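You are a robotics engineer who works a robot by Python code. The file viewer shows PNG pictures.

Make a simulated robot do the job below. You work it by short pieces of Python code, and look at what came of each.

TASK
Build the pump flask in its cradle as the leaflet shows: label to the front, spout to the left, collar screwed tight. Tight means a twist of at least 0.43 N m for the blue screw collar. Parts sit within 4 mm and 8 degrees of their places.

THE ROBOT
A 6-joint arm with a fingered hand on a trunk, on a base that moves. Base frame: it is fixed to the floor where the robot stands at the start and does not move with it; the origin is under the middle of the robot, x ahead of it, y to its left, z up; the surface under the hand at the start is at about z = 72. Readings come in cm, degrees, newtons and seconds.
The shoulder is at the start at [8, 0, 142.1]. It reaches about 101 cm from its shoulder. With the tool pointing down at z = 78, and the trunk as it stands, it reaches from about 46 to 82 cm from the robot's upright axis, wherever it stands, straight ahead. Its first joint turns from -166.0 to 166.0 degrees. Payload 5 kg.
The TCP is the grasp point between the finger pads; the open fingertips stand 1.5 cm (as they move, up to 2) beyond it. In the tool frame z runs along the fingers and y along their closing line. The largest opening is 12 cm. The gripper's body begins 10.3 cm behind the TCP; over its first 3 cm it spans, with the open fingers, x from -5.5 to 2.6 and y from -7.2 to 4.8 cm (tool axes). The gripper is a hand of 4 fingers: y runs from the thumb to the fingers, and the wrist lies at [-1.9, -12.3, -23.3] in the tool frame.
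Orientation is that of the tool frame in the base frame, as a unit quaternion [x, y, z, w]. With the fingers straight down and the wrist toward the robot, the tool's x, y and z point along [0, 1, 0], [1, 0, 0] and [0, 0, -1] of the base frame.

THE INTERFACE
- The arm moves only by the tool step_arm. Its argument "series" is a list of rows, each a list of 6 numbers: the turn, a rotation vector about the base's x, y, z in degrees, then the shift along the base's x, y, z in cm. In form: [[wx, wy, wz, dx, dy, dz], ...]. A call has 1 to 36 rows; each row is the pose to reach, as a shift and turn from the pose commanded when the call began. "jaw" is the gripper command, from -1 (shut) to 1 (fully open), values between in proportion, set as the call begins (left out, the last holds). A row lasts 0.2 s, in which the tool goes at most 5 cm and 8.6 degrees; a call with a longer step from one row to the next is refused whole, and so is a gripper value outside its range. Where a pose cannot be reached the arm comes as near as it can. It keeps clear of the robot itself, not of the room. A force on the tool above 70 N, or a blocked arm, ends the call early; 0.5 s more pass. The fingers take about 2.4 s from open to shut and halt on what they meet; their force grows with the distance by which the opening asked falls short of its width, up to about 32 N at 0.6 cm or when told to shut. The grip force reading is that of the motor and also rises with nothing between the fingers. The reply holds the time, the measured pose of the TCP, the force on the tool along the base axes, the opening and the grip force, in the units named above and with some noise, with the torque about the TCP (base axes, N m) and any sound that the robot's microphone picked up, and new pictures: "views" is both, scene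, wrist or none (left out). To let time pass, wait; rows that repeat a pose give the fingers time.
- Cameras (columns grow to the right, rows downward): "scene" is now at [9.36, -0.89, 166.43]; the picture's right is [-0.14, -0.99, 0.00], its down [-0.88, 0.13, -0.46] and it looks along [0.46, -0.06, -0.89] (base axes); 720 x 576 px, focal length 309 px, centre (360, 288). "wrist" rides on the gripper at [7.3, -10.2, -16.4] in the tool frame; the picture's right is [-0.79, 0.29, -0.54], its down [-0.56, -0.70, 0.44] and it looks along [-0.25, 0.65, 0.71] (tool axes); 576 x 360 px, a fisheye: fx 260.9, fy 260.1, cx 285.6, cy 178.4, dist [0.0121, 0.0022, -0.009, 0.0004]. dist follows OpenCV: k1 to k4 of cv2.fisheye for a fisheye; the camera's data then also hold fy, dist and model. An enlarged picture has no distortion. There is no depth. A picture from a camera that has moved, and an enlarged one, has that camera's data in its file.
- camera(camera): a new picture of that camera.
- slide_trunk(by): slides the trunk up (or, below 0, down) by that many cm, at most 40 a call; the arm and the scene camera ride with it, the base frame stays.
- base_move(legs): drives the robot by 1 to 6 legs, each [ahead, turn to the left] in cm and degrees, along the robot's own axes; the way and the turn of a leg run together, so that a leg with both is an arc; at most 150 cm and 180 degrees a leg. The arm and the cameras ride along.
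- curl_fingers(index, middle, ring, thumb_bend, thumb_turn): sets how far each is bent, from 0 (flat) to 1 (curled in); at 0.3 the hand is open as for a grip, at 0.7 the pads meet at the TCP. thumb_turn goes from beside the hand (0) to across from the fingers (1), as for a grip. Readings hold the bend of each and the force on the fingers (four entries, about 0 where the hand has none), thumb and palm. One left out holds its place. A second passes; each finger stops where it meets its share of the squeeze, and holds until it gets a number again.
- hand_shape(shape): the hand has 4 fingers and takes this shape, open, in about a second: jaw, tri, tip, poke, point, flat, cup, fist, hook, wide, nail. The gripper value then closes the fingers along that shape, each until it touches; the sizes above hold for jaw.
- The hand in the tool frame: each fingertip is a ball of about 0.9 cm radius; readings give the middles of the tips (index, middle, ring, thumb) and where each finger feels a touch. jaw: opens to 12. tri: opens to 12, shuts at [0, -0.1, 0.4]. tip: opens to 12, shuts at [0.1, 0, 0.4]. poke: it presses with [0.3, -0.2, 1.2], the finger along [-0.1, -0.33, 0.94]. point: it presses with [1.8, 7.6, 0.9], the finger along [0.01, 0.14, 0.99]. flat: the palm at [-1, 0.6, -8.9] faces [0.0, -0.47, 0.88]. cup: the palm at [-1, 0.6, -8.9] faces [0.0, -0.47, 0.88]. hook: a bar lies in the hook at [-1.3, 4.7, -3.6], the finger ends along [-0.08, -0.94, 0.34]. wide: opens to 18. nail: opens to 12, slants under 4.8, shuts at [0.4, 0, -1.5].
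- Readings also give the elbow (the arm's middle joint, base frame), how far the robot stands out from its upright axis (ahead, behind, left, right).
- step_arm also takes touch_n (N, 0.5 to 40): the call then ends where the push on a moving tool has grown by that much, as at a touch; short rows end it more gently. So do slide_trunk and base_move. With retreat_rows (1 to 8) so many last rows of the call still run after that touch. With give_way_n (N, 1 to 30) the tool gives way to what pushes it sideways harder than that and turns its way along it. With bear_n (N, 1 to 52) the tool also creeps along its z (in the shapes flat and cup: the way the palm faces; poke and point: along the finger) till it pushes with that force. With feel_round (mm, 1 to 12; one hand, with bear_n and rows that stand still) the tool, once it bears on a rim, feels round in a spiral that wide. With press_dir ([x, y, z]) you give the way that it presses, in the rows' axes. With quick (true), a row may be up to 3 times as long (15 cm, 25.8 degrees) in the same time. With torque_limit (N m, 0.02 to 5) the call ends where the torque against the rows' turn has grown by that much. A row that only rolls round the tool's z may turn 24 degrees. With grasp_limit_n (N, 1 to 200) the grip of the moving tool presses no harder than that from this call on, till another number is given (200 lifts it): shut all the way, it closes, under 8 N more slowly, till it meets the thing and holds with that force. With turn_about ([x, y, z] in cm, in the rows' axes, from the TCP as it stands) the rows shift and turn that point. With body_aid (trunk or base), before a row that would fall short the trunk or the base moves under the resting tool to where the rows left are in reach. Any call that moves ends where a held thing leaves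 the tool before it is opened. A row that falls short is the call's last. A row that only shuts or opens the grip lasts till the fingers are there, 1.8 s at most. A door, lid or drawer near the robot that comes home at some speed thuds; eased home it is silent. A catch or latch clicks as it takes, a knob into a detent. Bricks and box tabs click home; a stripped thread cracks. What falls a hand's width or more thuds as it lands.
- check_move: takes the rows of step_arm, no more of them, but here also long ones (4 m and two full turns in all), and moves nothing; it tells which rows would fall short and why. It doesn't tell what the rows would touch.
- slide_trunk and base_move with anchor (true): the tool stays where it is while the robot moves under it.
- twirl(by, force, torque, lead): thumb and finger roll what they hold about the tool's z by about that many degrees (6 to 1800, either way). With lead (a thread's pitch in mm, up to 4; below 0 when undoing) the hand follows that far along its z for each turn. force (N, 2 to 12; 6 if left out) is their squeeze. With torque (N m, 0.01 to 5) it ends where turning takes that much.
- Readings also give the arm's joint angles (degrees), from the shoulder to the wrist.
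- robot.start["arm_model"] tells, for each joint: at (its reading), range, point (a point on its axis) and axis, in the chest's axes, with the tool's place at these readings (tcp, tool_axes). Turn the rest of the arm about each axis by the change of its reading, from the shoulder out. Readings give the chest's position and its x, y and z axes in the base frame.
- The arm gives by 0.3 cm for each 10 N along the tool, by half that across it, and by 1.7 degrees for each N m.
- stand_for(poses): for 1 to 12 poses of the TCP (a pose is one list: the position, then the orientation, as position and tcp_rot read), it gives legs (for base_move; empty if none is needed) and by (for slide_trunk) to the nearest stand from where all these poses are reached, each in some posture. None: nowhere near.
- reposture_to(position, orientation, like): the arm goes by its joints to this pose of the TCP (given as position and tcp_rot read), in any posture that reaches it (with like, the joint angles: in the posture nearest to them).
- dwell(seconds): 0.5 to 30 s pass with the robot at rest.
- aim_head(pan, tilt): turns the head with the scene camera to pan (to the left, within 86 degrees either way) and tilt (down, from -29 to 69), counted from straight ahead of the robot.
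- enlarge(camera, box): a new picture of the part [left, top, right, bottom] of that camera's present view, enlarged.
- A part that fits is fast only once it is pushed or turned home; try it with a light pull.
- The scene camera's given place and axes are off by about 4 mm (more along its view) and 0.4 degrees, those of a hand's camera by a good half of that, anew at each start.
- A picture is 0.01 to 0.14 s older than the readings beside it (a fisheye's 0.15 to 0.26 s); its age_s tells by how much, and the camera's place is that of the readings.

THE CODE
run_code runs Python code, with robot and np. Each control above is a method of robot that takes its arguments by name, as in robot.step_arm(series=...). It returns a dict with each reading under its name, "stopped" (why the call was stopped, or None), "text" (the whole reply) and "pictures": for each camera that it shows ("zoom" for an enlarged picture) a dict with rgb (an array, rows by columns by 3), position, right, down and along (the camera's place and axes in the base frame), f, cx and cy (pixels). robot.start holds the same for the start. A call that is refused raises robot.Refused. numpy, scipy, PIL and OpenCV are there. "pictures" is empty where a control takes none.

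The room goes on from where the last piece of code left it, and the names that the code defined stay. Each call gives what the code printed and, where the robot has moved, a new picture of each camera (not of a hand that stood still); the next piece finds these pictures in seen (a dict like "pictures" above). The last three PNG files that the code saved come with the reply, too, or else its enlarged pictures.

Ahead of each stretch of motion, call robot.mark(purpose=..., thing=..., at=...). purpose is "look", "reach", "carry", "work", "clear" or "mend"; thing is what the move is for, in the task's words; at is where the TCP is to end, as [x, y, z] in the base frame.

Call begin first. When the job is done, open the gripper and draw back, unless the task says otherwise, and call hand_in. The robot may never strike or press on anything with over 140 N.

Request:
begin()

```text
The code runs in /workdir/runs/start0.
clock: 0.0
position: [55.02, 22.24, 96.58]
tcp_rot: [0.707, 0.707, 0.0, 0.0]
ft_force: [0.5, 0.5, -0.6]
ft_torque: [0.02, -0.02, 0.04]
gripper_width: 11.94
gripper_force: 0.0
shape: jaw
bend: [0.3, 0.3, 0.3, 0.3, 0.97]
finger forces: [0.0, 0.0, 0.0, 0.1, 0.1, 0.0]
fingertips: [[0.78, 6.85, 0.39], [-1.38, 6.81, 0.48], [-3.58, 6.87, 0.03], [-0.01, -6.89, 0.19]]
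joint angles: [-30.3, 9.9, 0.0, 116.7, -17.7, -93.4, 23.9]
elbow: [17.24, 5.62, 102.68]
trunk travel left (down, up): [-70.0, 14.0]
robot x, y, heading: [0.01, 0.02, 0.1]
stands out: [64.4, 29.6, 33.8, 33.8]
chest position: [-0.03, -0.01, 142.06]
chest axes: [[1.0, 0.0, -0.0001], [0.0, 1.0, -0.0001], [0.0001, 0.0001, 1.0]]
head pan, tilt: [-8.1, 62.6]
at 0 s; pictures: scene, wrist
```

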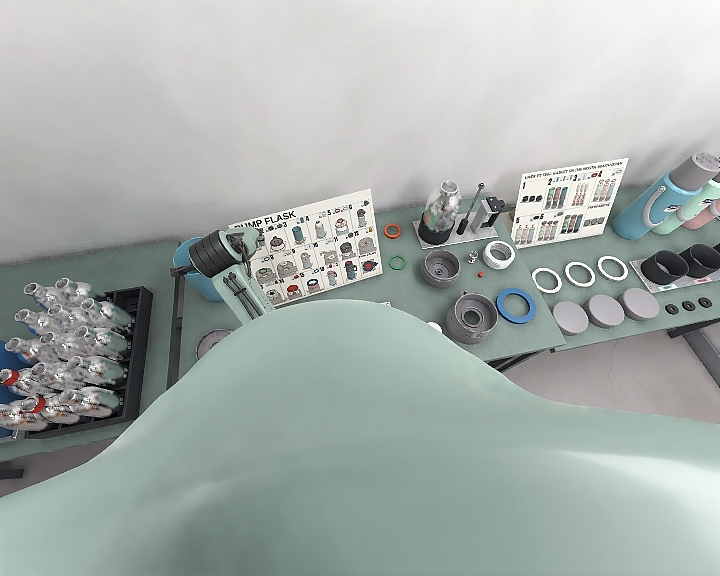

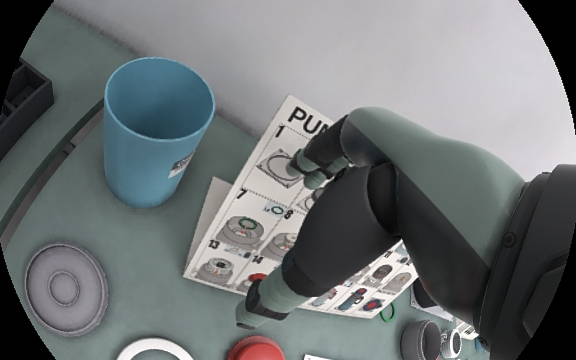

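```python
from PIL import Image
import json
print(robot.start.keys())
for k,v in robot.start.items():
    if k not in ('pictures','text'): print(k, v)
for k,v in robot.start['pictures'].items():
    print(k, {a:b for a,b in v.items() if a!='rgb'})
r=robot.enlarge(camera='scene', box=[225,180,395,315])
print(r['text'])
print(r['pictures']['zoom']['rgb'].shape)
```

```text
dict_keys(['stopped', 'text', 'clock', 'position', 'tcp_rot', 'ft_force', 'ft_torque', 'gripper_width', 'gripper_force', 'shape', 'bend', 'finger forces', 'fingertips', 'joint angles', 'elbow', 'trunk travel left (down, up)', 'robot x, y, heading', 'stands out', 'chest position', 'chest axes', 'head pan, tilt', 'pictures', 'arm_model'])
stopped None
clock 0.0
position [55.02, 22.24, 96.58]
tcp_rot [0.707, 0.707, 0.0, 0.0]
ft_force [0.5, 0.5, -0.6]
ft_torque [0.02, -0.02, 0.04]
gripper_width 11.94
gripper_force 0.0
shape jaw
bend [0.3, 0.3, 0.3, 0.3, 0.97]
finger forces [0.0, 0.0, 0.0, 0.1, 0.1, 0.0]
fingertips [[0.78, 6.85, 0.39], [-1.38, 6.81, 0.48], [-3.58, 6.87, 0.03], [-0.01, -6.89, 0.19]]
joint angles [-30.3, 9.9, 0.0, 116.7, -17.7, -93.4, 23.9]
elbow [17.24, 5.62, 102.68]
trunk travel left (down, up) [-70.0, 14.0]
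robot x, y, heading [0.01, 0.02, 0.1]
stands out [64.4, 29.6, 33.8, 33.8]
chest position [-0.03, -0.01, 142.06]
chest axes [[1.0, 0.0, -0.0001], [0.0, 1.0, -0.0001], [0.0001, 0.0001, 1.0]]
head pan, tilt [-8.1, 62.6]
arm_model {'at': [-30.25, 9.95, 0.0, 116.7, -17.67, -93.42, 23.89], 'range': [[-164.0, 164.0], [-66.0, 124.0], [0.0, 0.0], [2.0, 147.0], [-164.0, 164.0], [-115.0, 115.0], [-172.0, 172.0]], 'point': [[7.99, -0.01, 10.51], [7.99, -0.01, 0.01], [9.81, 1.06, -12.02], [17.36, 5.46, -39.42], [26.9, 11.02, -36.03], [42.91, 20.36, -22.24], [47.13, 20.36, -27.83]], 'axis': [[0.0001, 0.0001, -1.0], [0.5038, -0.8638, 0.0], [0.0, 0.0, 0.0], [0.5038, -0.8638, 0.0], [0.693, 0.4042, 0.597], [0.3235, -0.9144, 0.2435], [0.6018, 0.0003, -0.7987]], 'slides': [False, False, False, False, False, False, False], 'tcp': [55.2, 22.31, -45.54], 'tool_axes': [[-0.0001, 1.0, 0.0003], [1.0, 0.0001, -0.0001], [-0.0001, 0.0003, -1.0]]}
scene {'position': array([  9.36,  -0.89, 166.43]), 'right': array([-1.409e-01, -9.900e-01,  1.000e-04]), 'down': array([-0.8792,  0.1251, -0.4597]), 'along': array([ 0.4551, -0.0648, -0.8881]), 'f': 308.7, 'cx': 360.0, 'cy': 288.0, 'age_s': 0.029}
wrist {'position': array([ 45.1 ,  29.68, 112.91]), 'right': array([ 0.2885, -0.7893,  0.542 ]), 'down': array([-0.7   , -0.5601, -0.4431]), 'along': array([ 0.6532, -0.2516, -0.7141]), 'f': 260.9, 'cx': 285.6, 'cy': 178.4, 'fy': 260.1, 'dist': array([ 0.0121,  0.0022, -0.009 ,  0.0004]), 'model': 'fisheye', 'age_s': 0.255}
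4.24 times; it has an f, cx and cy of its own
(576, 720, 3)
at 0 s; pictures: 002_zoom.png
```

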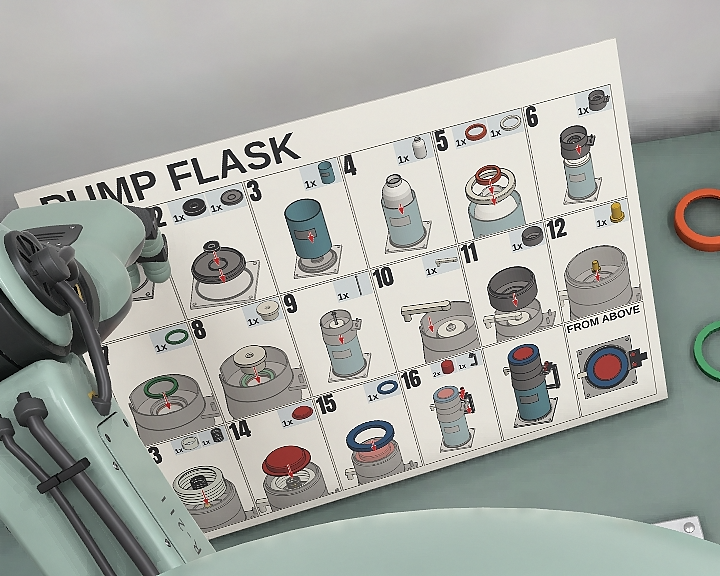

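```python
def zoom(box, cam='scene', name=None, up=1):
    r=robot.enlarge(camera=cam, box=list(box))
    p=r['pictures']['zoom']
    if name:
        im=Image.fromarray(p['rgb'])
        if up!=1: im=im.resize((int(im.width*up),int(im.height*up)),Image.LANCZOS)
        im.save(name)
    return p
Z={}
Z['a']=zoom([300,195,380,259],name='a.png',up=1.7)
Z['b']=zoom([305,235,385,299],name='b.png',up=1.7)
Z['c']=zoom([245,215,325,279],name='c.png',up=1.7)
```

```text
at 0 s; pictures: a.png, b.png, c.png
```

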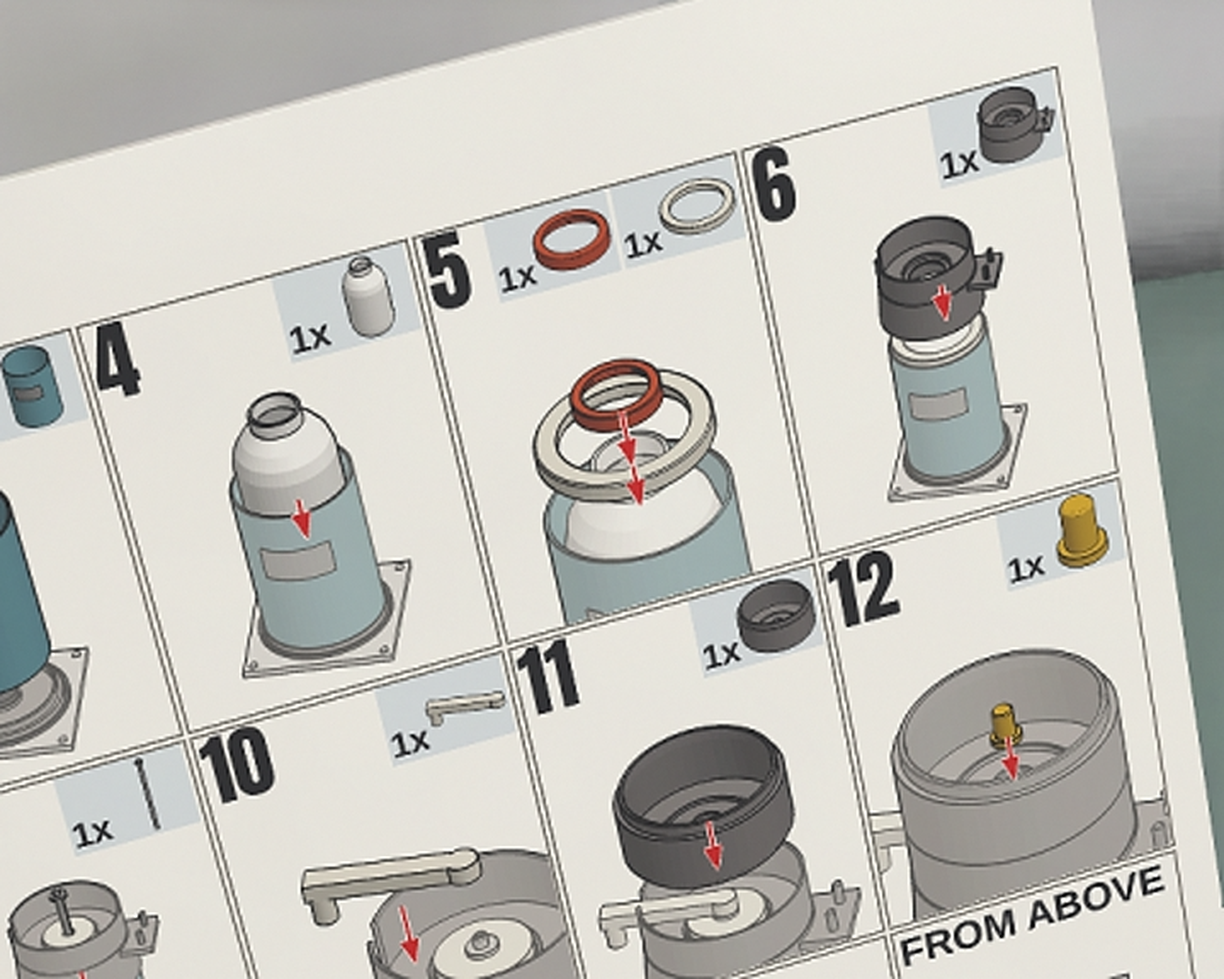

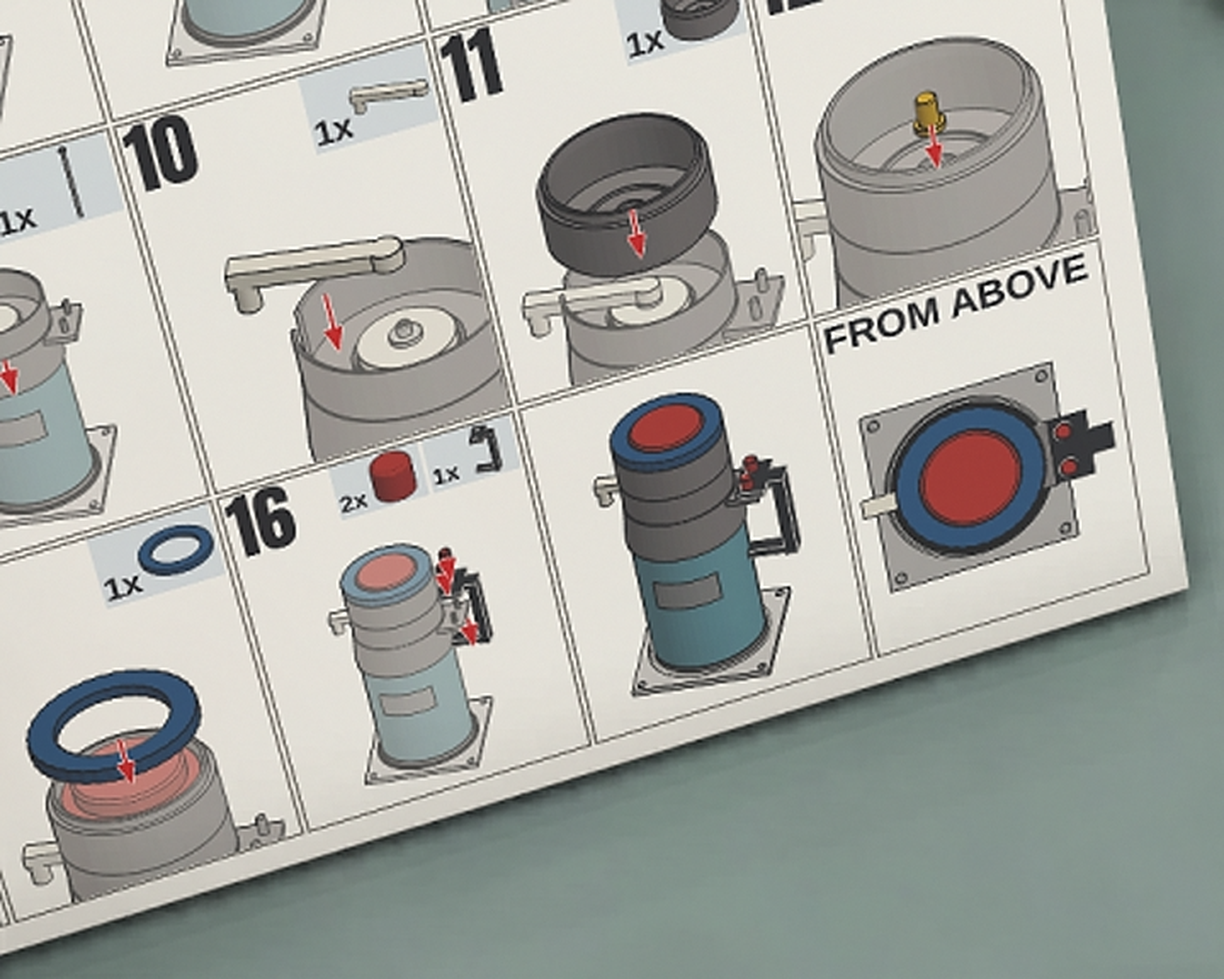

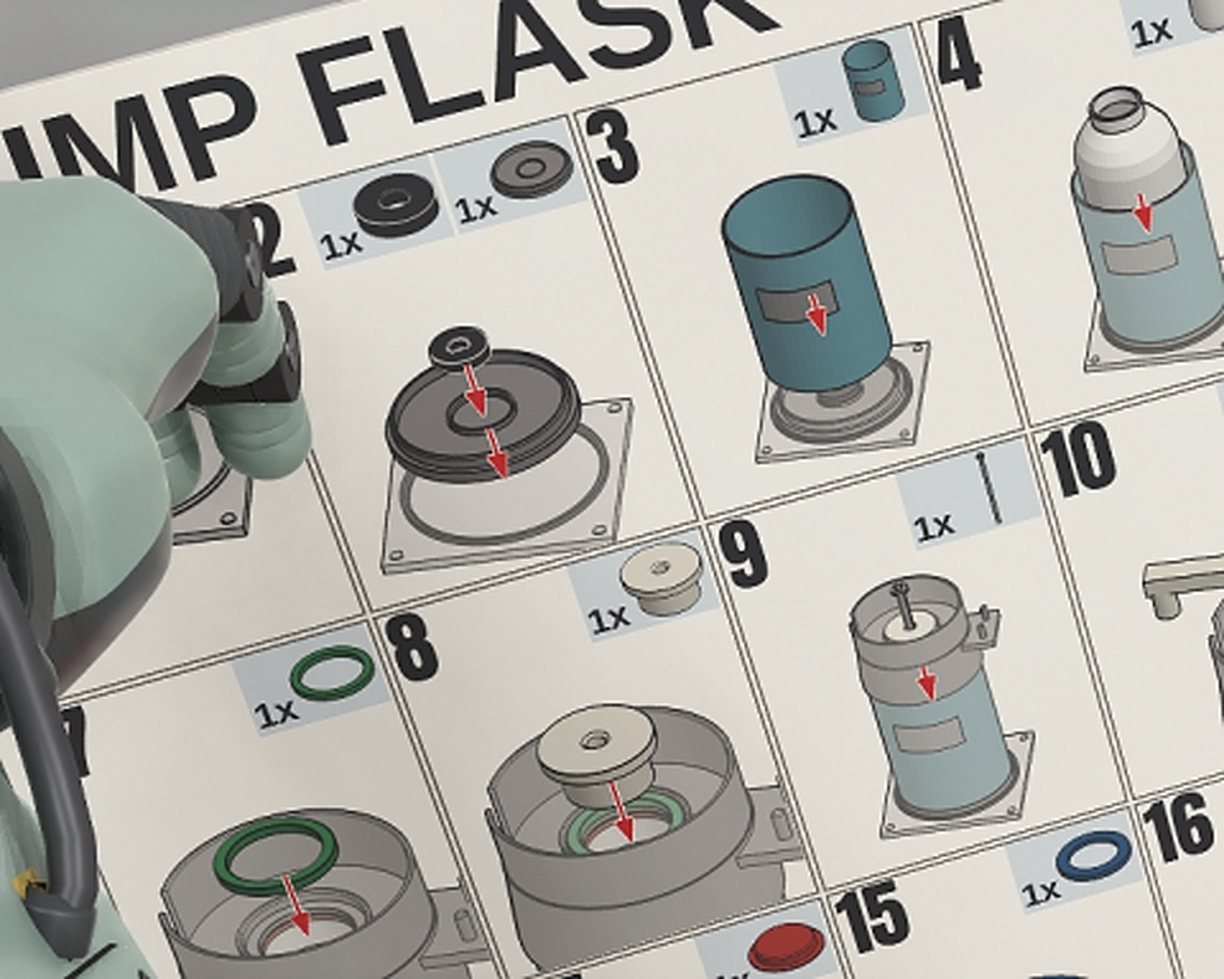

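```python
Z['d']=zoom([255,255,335,319],name='a.png',up=1.7)
Z['e']=zoom([400,170,520,266],name='b.png',up=1.7)
Z['f']=zoom([415,245,545,349],name='c.png',up=1.7)
```

```text
at 0 s; pictures: a.png, b.png, c.png
```

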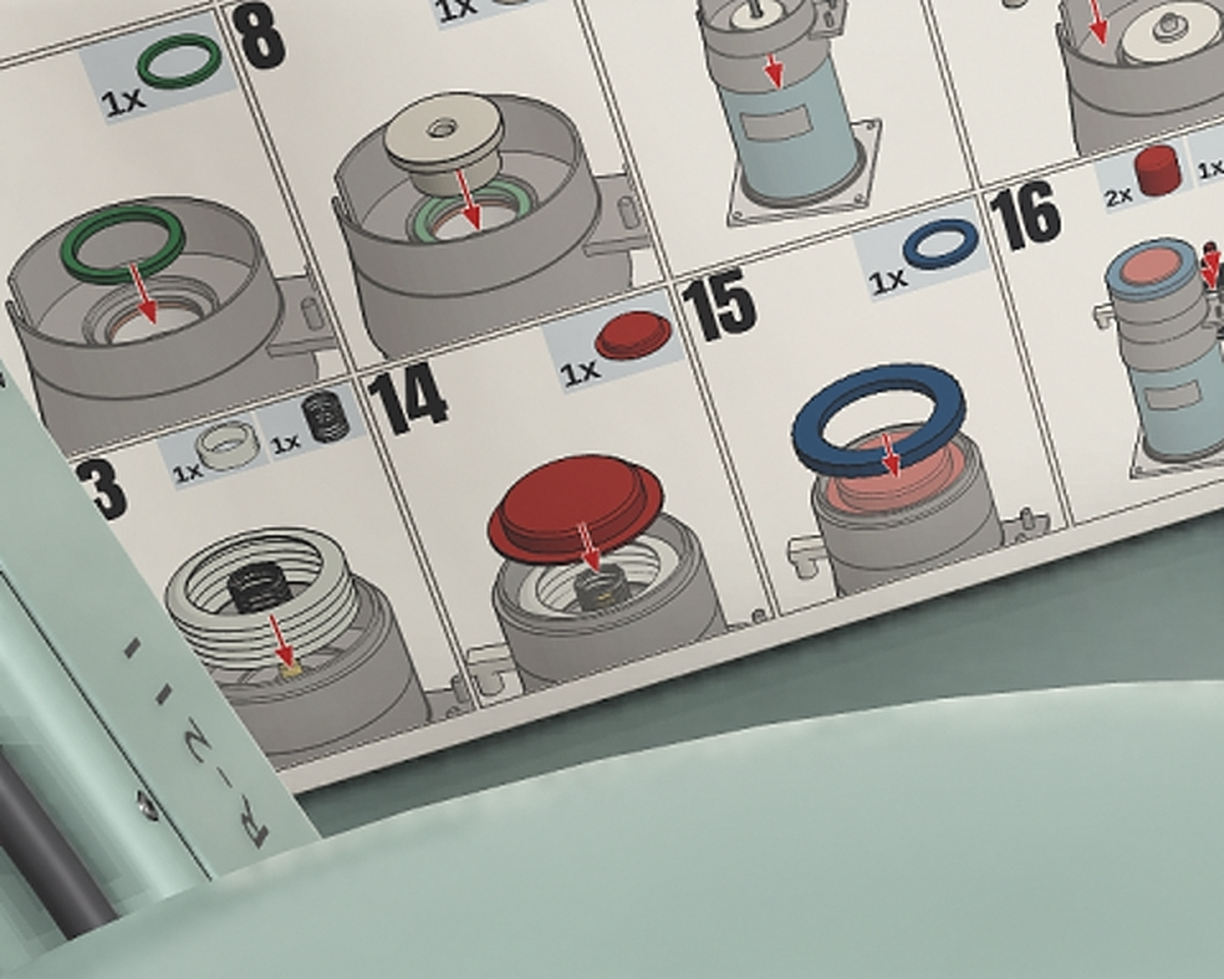

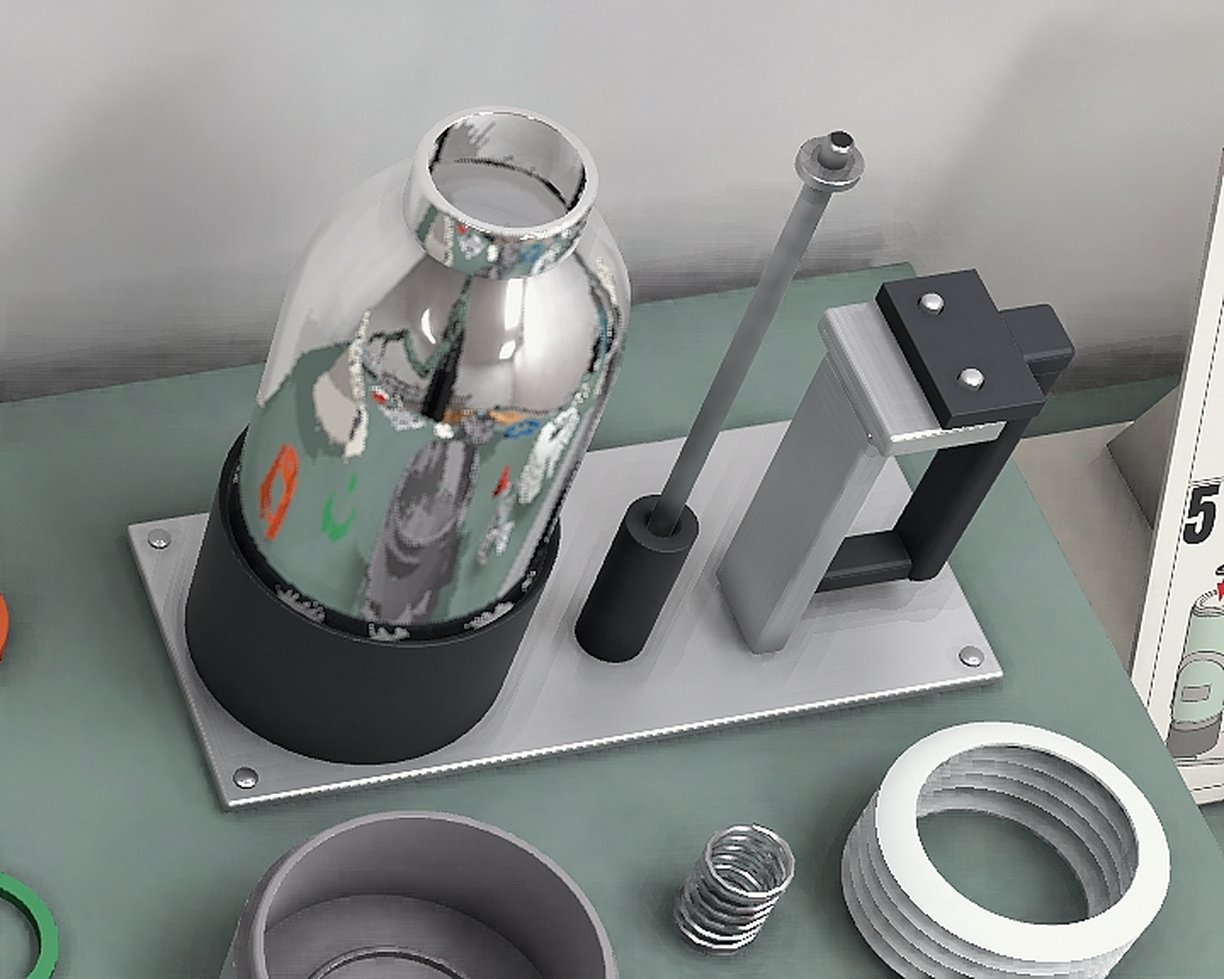

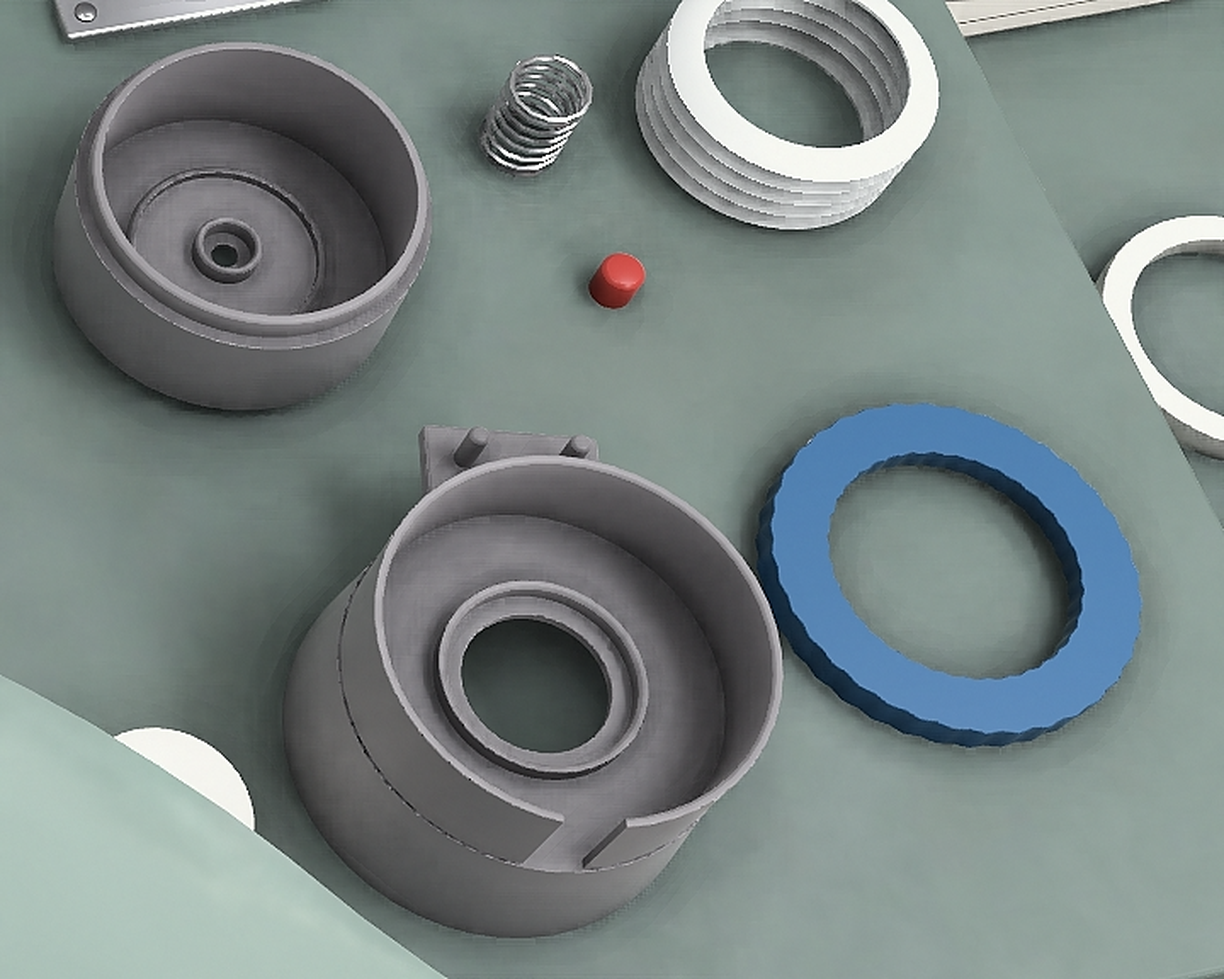

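```python
Z['g']=zoom([0,150,336,360],cam='wrist',name='a.png',up=2)
Z['h']=zoom([200,200,456,360],cam='wrist',name='b.png',up=2)
Z['i']=zoom([230,90,390,190],cam='wrist',name='c.png',up=2)
print({a:b for a,b in Z['g'].items() if a!='rgb'})
def ray(p,u,v):
    x=(u-p['cx'])/p['f']; y=(v-p['cy'])/p.get('fy',p['f'])
    if p.get('model')=='fisheye':
        rd=np.hypot(x,y); k=p['dist']; th=rd
        for _ in range(20):
            th=rd/(1+k[0]*th**2+k[1]*th**4+k[2]*th**6+k[3]*th**8)
        s=np.sin(th)/max(rd,1e-9)
        d=p['right']*x*s+p['down']*y*s+p['along']*np.cos(th)
    else:
        d=p['right']*x+p['down']*y+p['along']
    return d/np.linalg.norm(d)
def onz(p,u,v,z):
    d=ray(p,u,v); t=(z-p['position'][2])/d[2]
    return p['position']+t*d
def proj(p,P):
    P=np.atleast_2d(np.asarray(P,float))-p['position']
    x=P@p['right'];y=P@p['down'];z=P@p['along']
    if p.get('model')=='fisheye':
        r=np.hypot(x,y); th=np.arctan2(r,z); k=p['dist']
        rd=th*(1+k[0]*th**2+k[1]*th**4+k[2]*th**6+k[3]*th**8)
        return np.c_[p['cx']+p['f']*rd*x/r, p['cy']+p['fy']*rd*y/r]
    return np.c_[p['cx']+p['f']*x/z,p['cy']+p.get('fy',p['f'])*y/z]
S0=robot.start['pictures']['scene'];W0=robot.start['pictures']['wrist']
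for n,uv in dict(orange=(392,231),green=(397,263),blue=(516,305),bellows=(498,257),red=(480,275),shoulder=(468,322),upper=(438,272),liner=(435,232),tblFR=(565,343),tblBR=(489,196),tblBL=(180,240),cradle=(388,303),leafBR=(382,274)).items():
    print(n,onz(S0,*uv,72).round(1))
for n,uv in dict(base=(66,288),shell=(140,175),white=(155,365),redc=(255,360),cr=(305,355),green=(388,311)).items():
    print(n,onz(W0,*uv,72).round(1))
```

```text
{'position': array([ 45.1 ,  29.68, 112.91]), 'right': array([ 0.2885, -0.7893,  0.542 ]), 'down': array([-0.7   , -0.5601, -0.4431]), 'along': array([ 0.6532, -0.2516, -0.7141]), 'f': 242.2, 'cx': 519.2, 'cy': 56.4, 'age_s': 0.255}
orange [ 80.2 -23.3  72. ]
green [ 65.9 -22.4  72. ]
blue [ 44.  -58.6  72. ]
bellows [ 63.2 -59.2  72. ]
red [ 56.9 -50.3  72. ]
shoulder [ 40.4 -40.9  72. ]
upper [ 60.2 -36.   72. ]
liner [ 77.5 -39.4  72. ]
tblFR [ 29.3 -69.   72. ]
tblBR [ 92.1 -65.7  72. ]
tblBL [87.3 56.1 72. ]
cradle [ 50.8 -16.3  72. ]
leafBR [ 62.2 -16.2  72. ]
base [42.1 38.8 72. ]
shell [64.1 39.4 72. ]
white [39.1 22.6 72. ]
redc [46.   8.2 72. ]
cr [49.8 -1.2 72. ]
green [ 65.9 -23.1  72. ]
at 0 s; pictures: a.png, b.png, c.png
```

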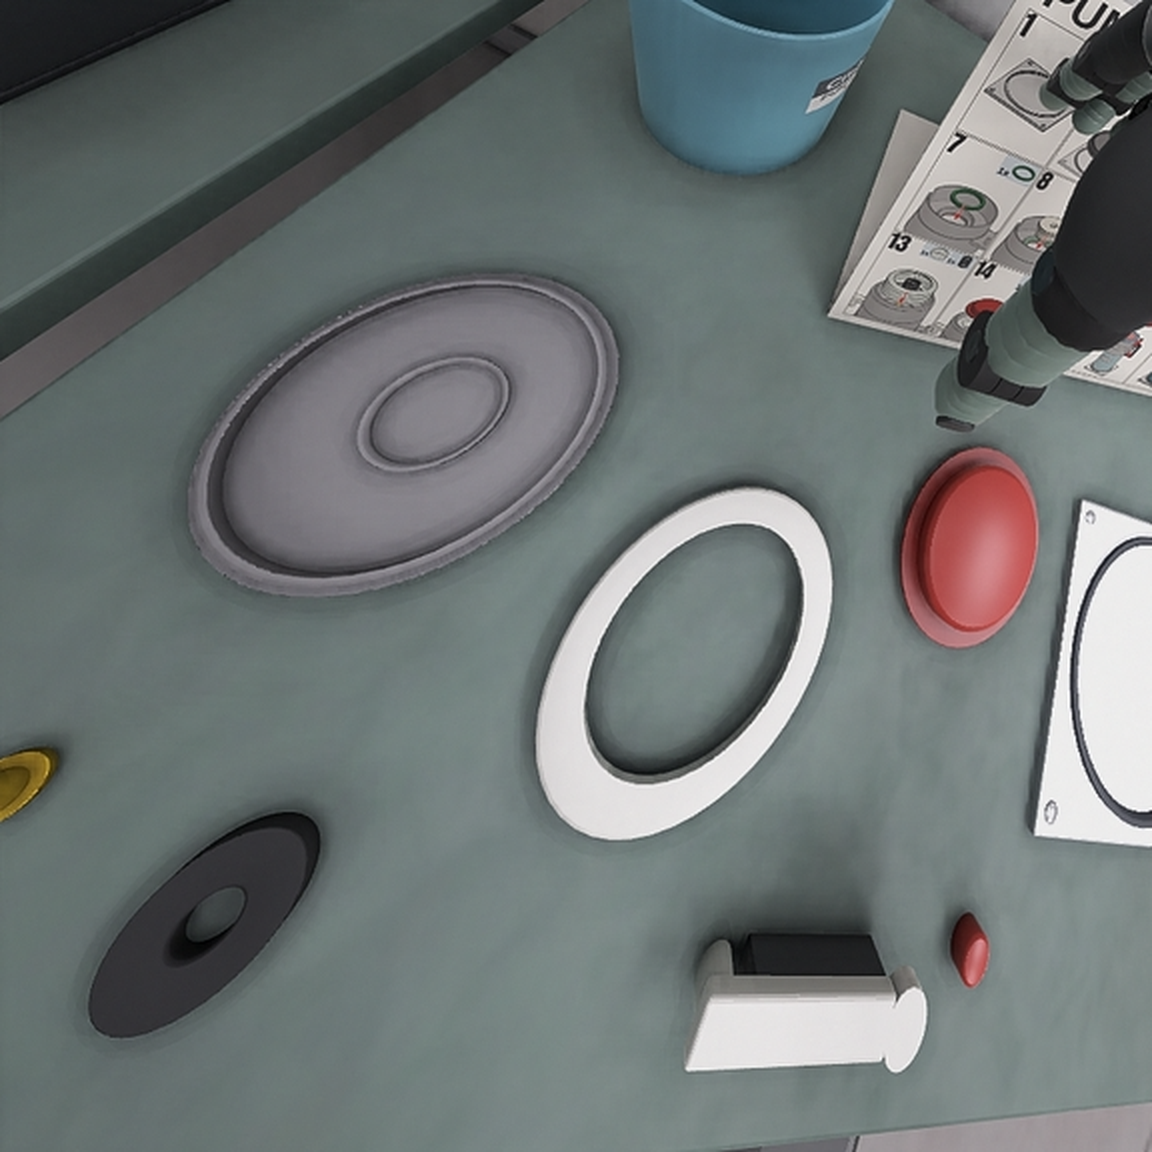

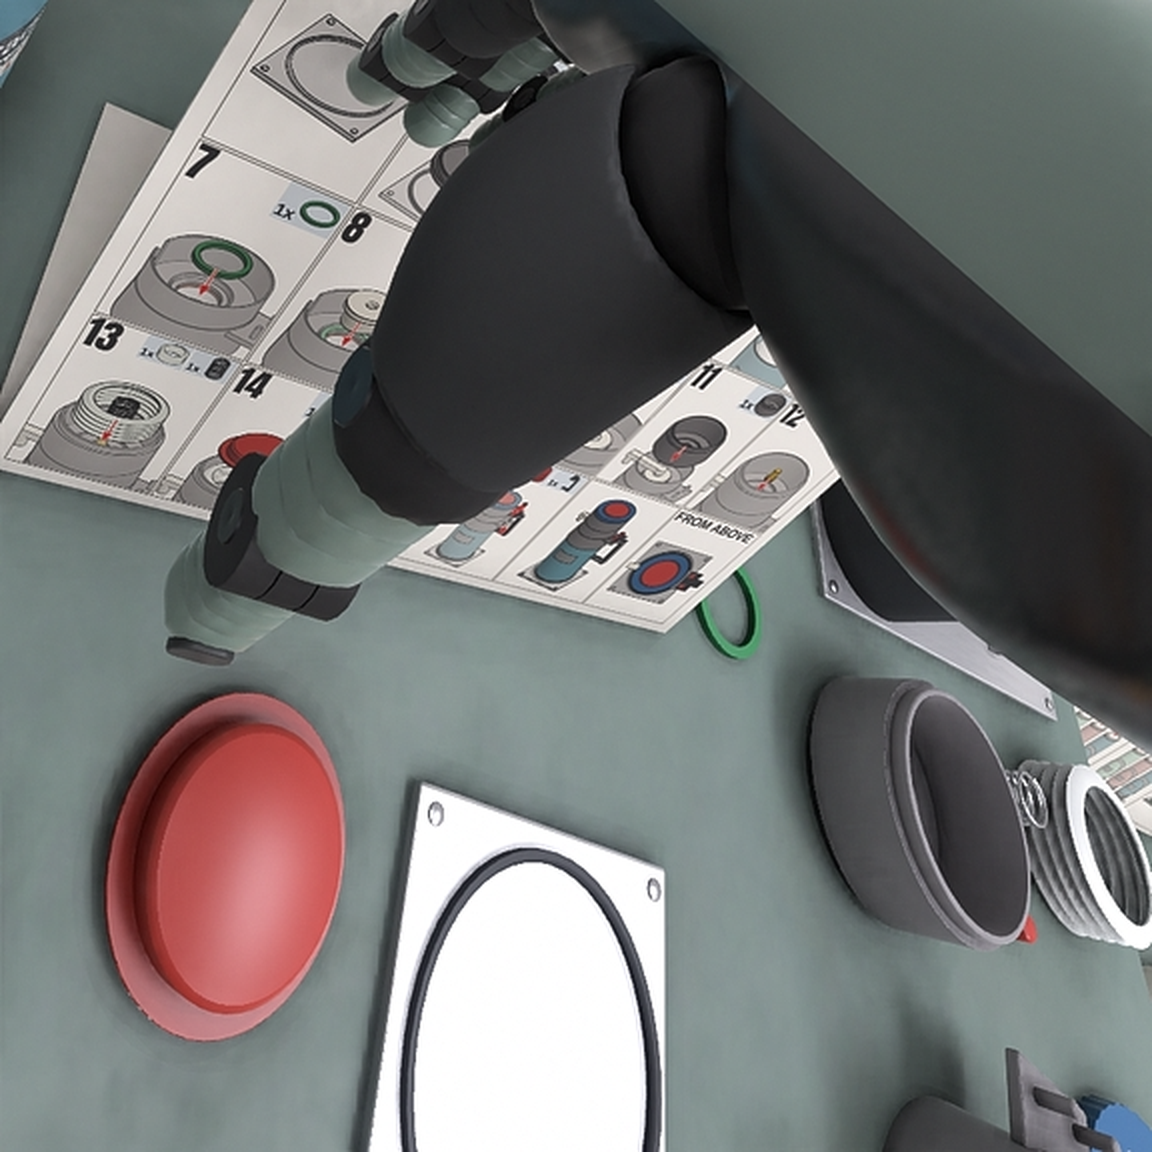

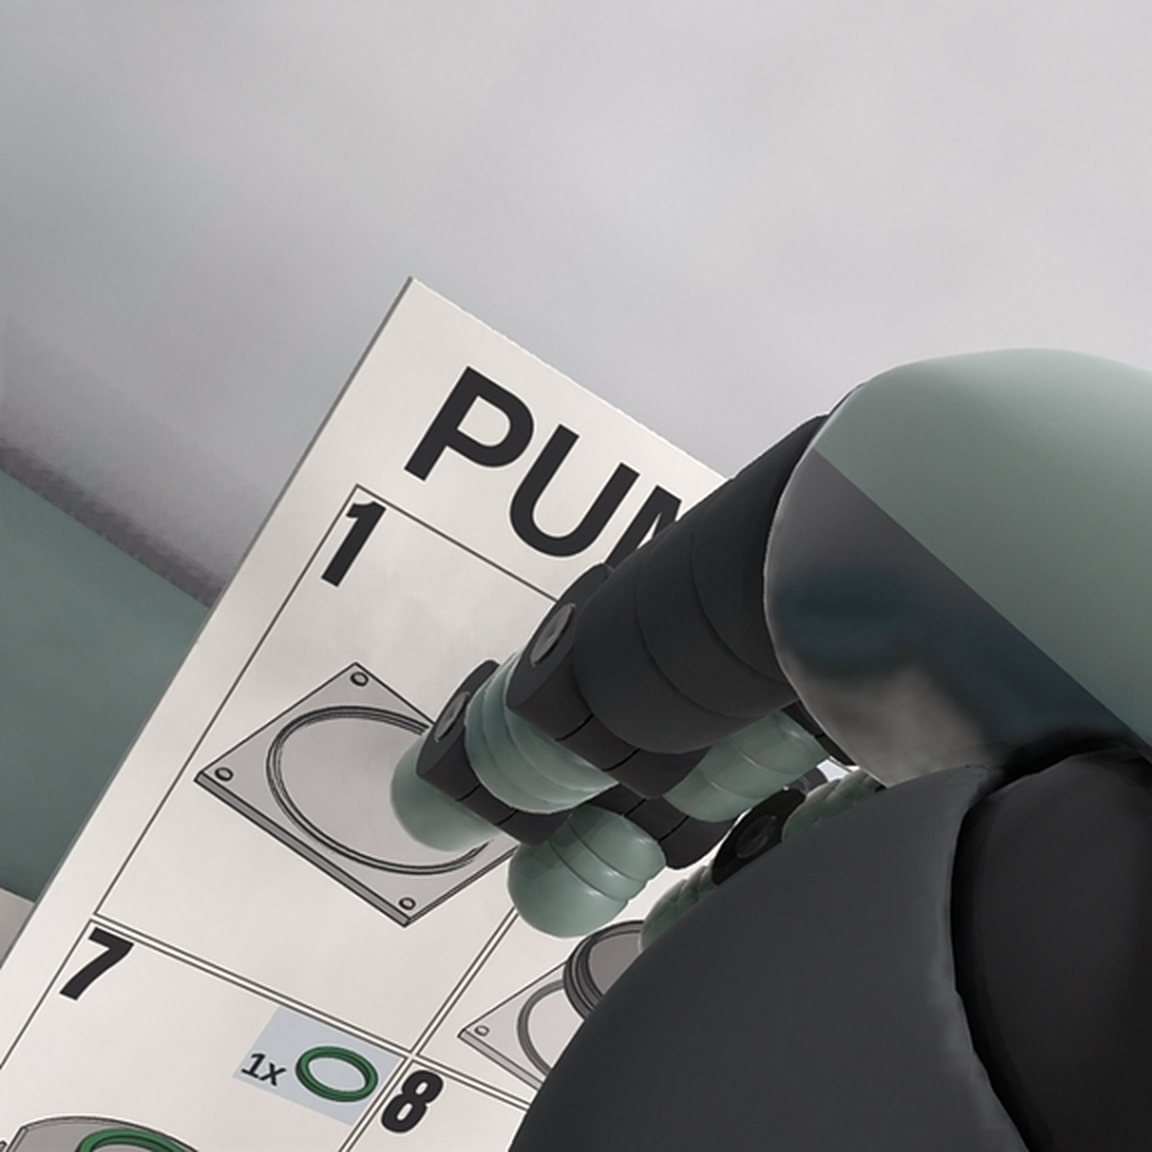

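```python
import cv2
from scipy.spatial.transform import Rotation as Rot
from scipy.optimize import least_squares
AM=robot.start['arm_model']
def fk_chest(q, full=False):
    T=np.eye(4); pts=[]
    for i in range(7):
        a=np.array(AM['axis'][i],float); p=np.array(AM['point'][i],float)
        pts.append((T@np.r_[p,1])[:3])
        if np.linalg.norm(a)<0.5: continue
        R=Rot.from_rotvec(a/np.linalg.norm(a)*np.radians(q[i]-AM['at'][i])).as_matrix()
        M=np.eye(4);M[:3,:3]=R;M[:3,3]=p-R@p
        T=T@M
    T0=np.eye(4);T0[:3,:3]=np.array(AM['tool_axes']).T;T0[:3,3]=AM['tcp']
    if full: return T@T0,np.array(pts)
    return T@T0
def Rdown(yaw):
    return Rot.from_euler('z',yaw,degrees=True).as_matrix()@np.array([[0,1,0],[1,0,0],[0,0,-1.]])
LO=np.array([r[0] for r in AM['range']]);HI=np.array([r[1] for r in AM['range']])
IDX=[0,1,3,4,5,6]
def ik(P,R,stand=(0,0,0,142.06),q0=None):
    bx,by,bh,cz=stand
    Rb=Rot.from_euler('z',bh,degrees=True).as_matrix()
    Pc=Rb.T@(np.array(P,float)-[bx,by,cz]);Rc=Rb.T@R
    q=np.array(AM['at'] if q0 is None else q0,float)
    def f(x):
        qq=q.copy();qq[IDX]=x;T=fk_chest(qq)
        return np.r_[T[:3,3]-Pc,30*Rot.from_matrix(T[:3,:3]@Rc.T).as_rotvec()]
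    s=least_squares(f,np.clip(q[IDX],LO[IDX]+1e-3,HI[IDX]-1e-3),bounds=(LO[IDX],HI[IDX]),xtol=1e-6,ftol=1e-6)
    q[IDX]=s.x
    return q,np.linalg.norm(s.fun)
print(ik([55.02,22.24,96.58],Rdown(0)))
def topmap(p,x0,x1,y0,y1,z=72,s=8):
    xs=np.arange(x1,x0,-1/s);ys=np.arange(y1,y0,-1/s)
    X,Y=np.meshgrid(xs,ys,indexing='ij')
    uv=proj(p,np.c_[X.ravel(),Y.ravel(),np.full(X.size,z)]).astype(np.float32)
    im=cv2.remap(p['rgb'],uv[:,0].reshape(X.shape)-0.5,uv[:,1].reshape(X.shape)-0.5,cv2.INTER_CUBIC)
    return im
def grid(im,x1,y1,s,step=10):
    im=im.copy()
    for x in range(int(x1//step*step),int(x1-im.shape[0]/s),-step):
        v=int((x1-x)*s);cv2.line(im,(0,v),(im.shape[1],v),(255,255,0),1);cv2.putText(im,str(x),(2,v-2),0,0.45,(255,255,0),1)
    for y in range(int(y1//step*step),int(y1-im.shape[1]/s),-step):
        u=int((y1-y)*s);cv2.line(im,(u,0),(u,im.shape[0]),(255,255,0),1);cv2.putText(im,str(y),(u+2,12),0,0.45,(255,255,0),1)
    return im
s=10
m=topmap(S0,15,95,-75,62,s=s)
for k in 'hg':
    a=topmap(Z[k],15,95,-75,62,s=s); mask=a.sum(2)>0
    xs=np.arange(95,15,-1/s)[:,None]; ys=np.arange(62,-75,-1/s)[None,:]
    mask&=(xs<56)&(ys>-22)
    m[mask]=a[mask]
Image.fromarray(grid(m,95,62,s)).save('a.png')
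```

```text
(array([-30.30496067,   9.75686326,   0.        , 117.07870564,
       -17.72182852, -93.61189401,  23.86864803]), np.float64(1.956267522668893e-14))
at 0 s; pictures: a.png
```

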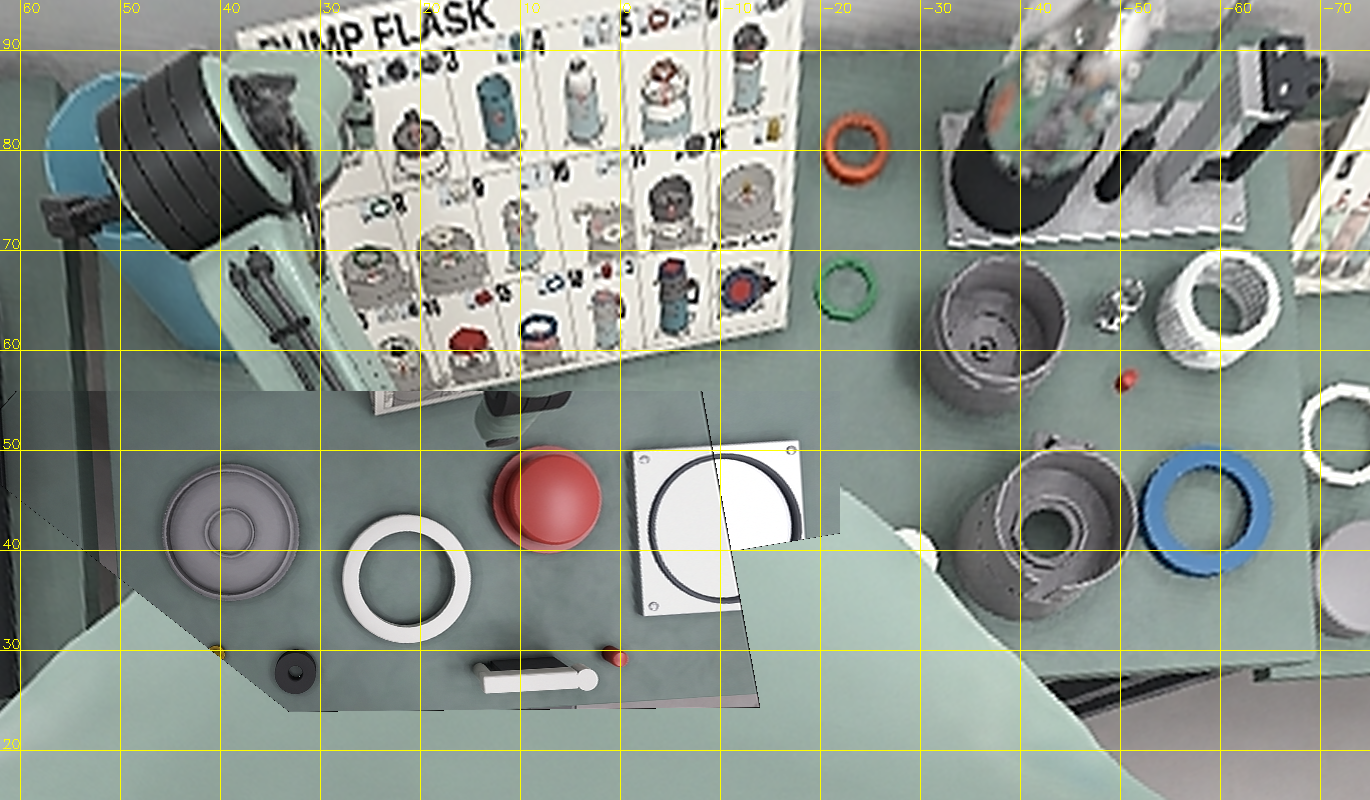

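```python
def yawrange(P,stand,Rf=Rdown,margin=3):
    out=[]
    for sgn in (1,-1):
        az=np.degrees(np.arctan2(P[1]-stand[1],P[0]-stand[0]))
        q=None; y0=round(az/10)*10
        for y in np.arange(y0,y0+sgn*181,sgn*10):
            qq,e=ik(P,Rf(y),stand,q)
            if e<0.05 and np.all(qq[IDX]>LO[IDX]+margin) and np.all(qq[IDX]<HI[IDX]-margin): out.append(int(y));q=qq
    out=sorted(set(out))
    if not out: return '-'
    segs=[];a=out[0];b=a
    for y in out[1:]:
        if y==b+10:b=y
        else: segs.append((a,b));a=b=y
    segs.append((a,b));return segs
import time;t=time.time()
for bx in (0,-10,-18):
  for cz in (130,142,155):
    print(bx,cz,[ (z,yawrange([42.3,-10.4,z],(bx,0,0,cz))) for z in (73,90,103,112)])
print(time.time()-t)
```

```text
0 130 [(73, [(-90, 60)]), (90, [(10, 10)]), (103, '-'), (112, '-')]
0 142 [(73, [(-130, 100)]), (90, [(-80, 50)]), (103, '-'), (112, '-')]
0 155 [(73, [(-170, 120)]), (90, [(-110, 90)]), (103, [(-80, 50)]), (112, [(-60, -50), (-10, 20)])]
-10 130 [(73, [(-100, 80)]), (90, [(-50, 30)]), (103, '-'), (112, '-')]
-10 142 [(73, [(-170, 150)]), (90, [(-90, 60)]), (103, [(-50, 20)]), (112, '-')]
-10 155 [(73, [(-110, 60)]), (90, [(-120, 110)]), (103, [(-90, 60)]), (112, [(-60, 40)])]
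-18 130 [(73, [(-110, 100)]), (90, [(-60, 50)]), (103, '-'), (112, '-')]
-18 142 [(73, [(-130, 90)]), (90, [(-90, 80)]), (103, [(-60, 40)]), (112, '-')]
-18 155 [(73, [(-70, 30)]), (90, [(-150, 110)]), (103, [(-90, 80)]), (112, [(-70, 50)])]
67.39574551582336
at 0 s; pictures: none, as the robot has not moved
```

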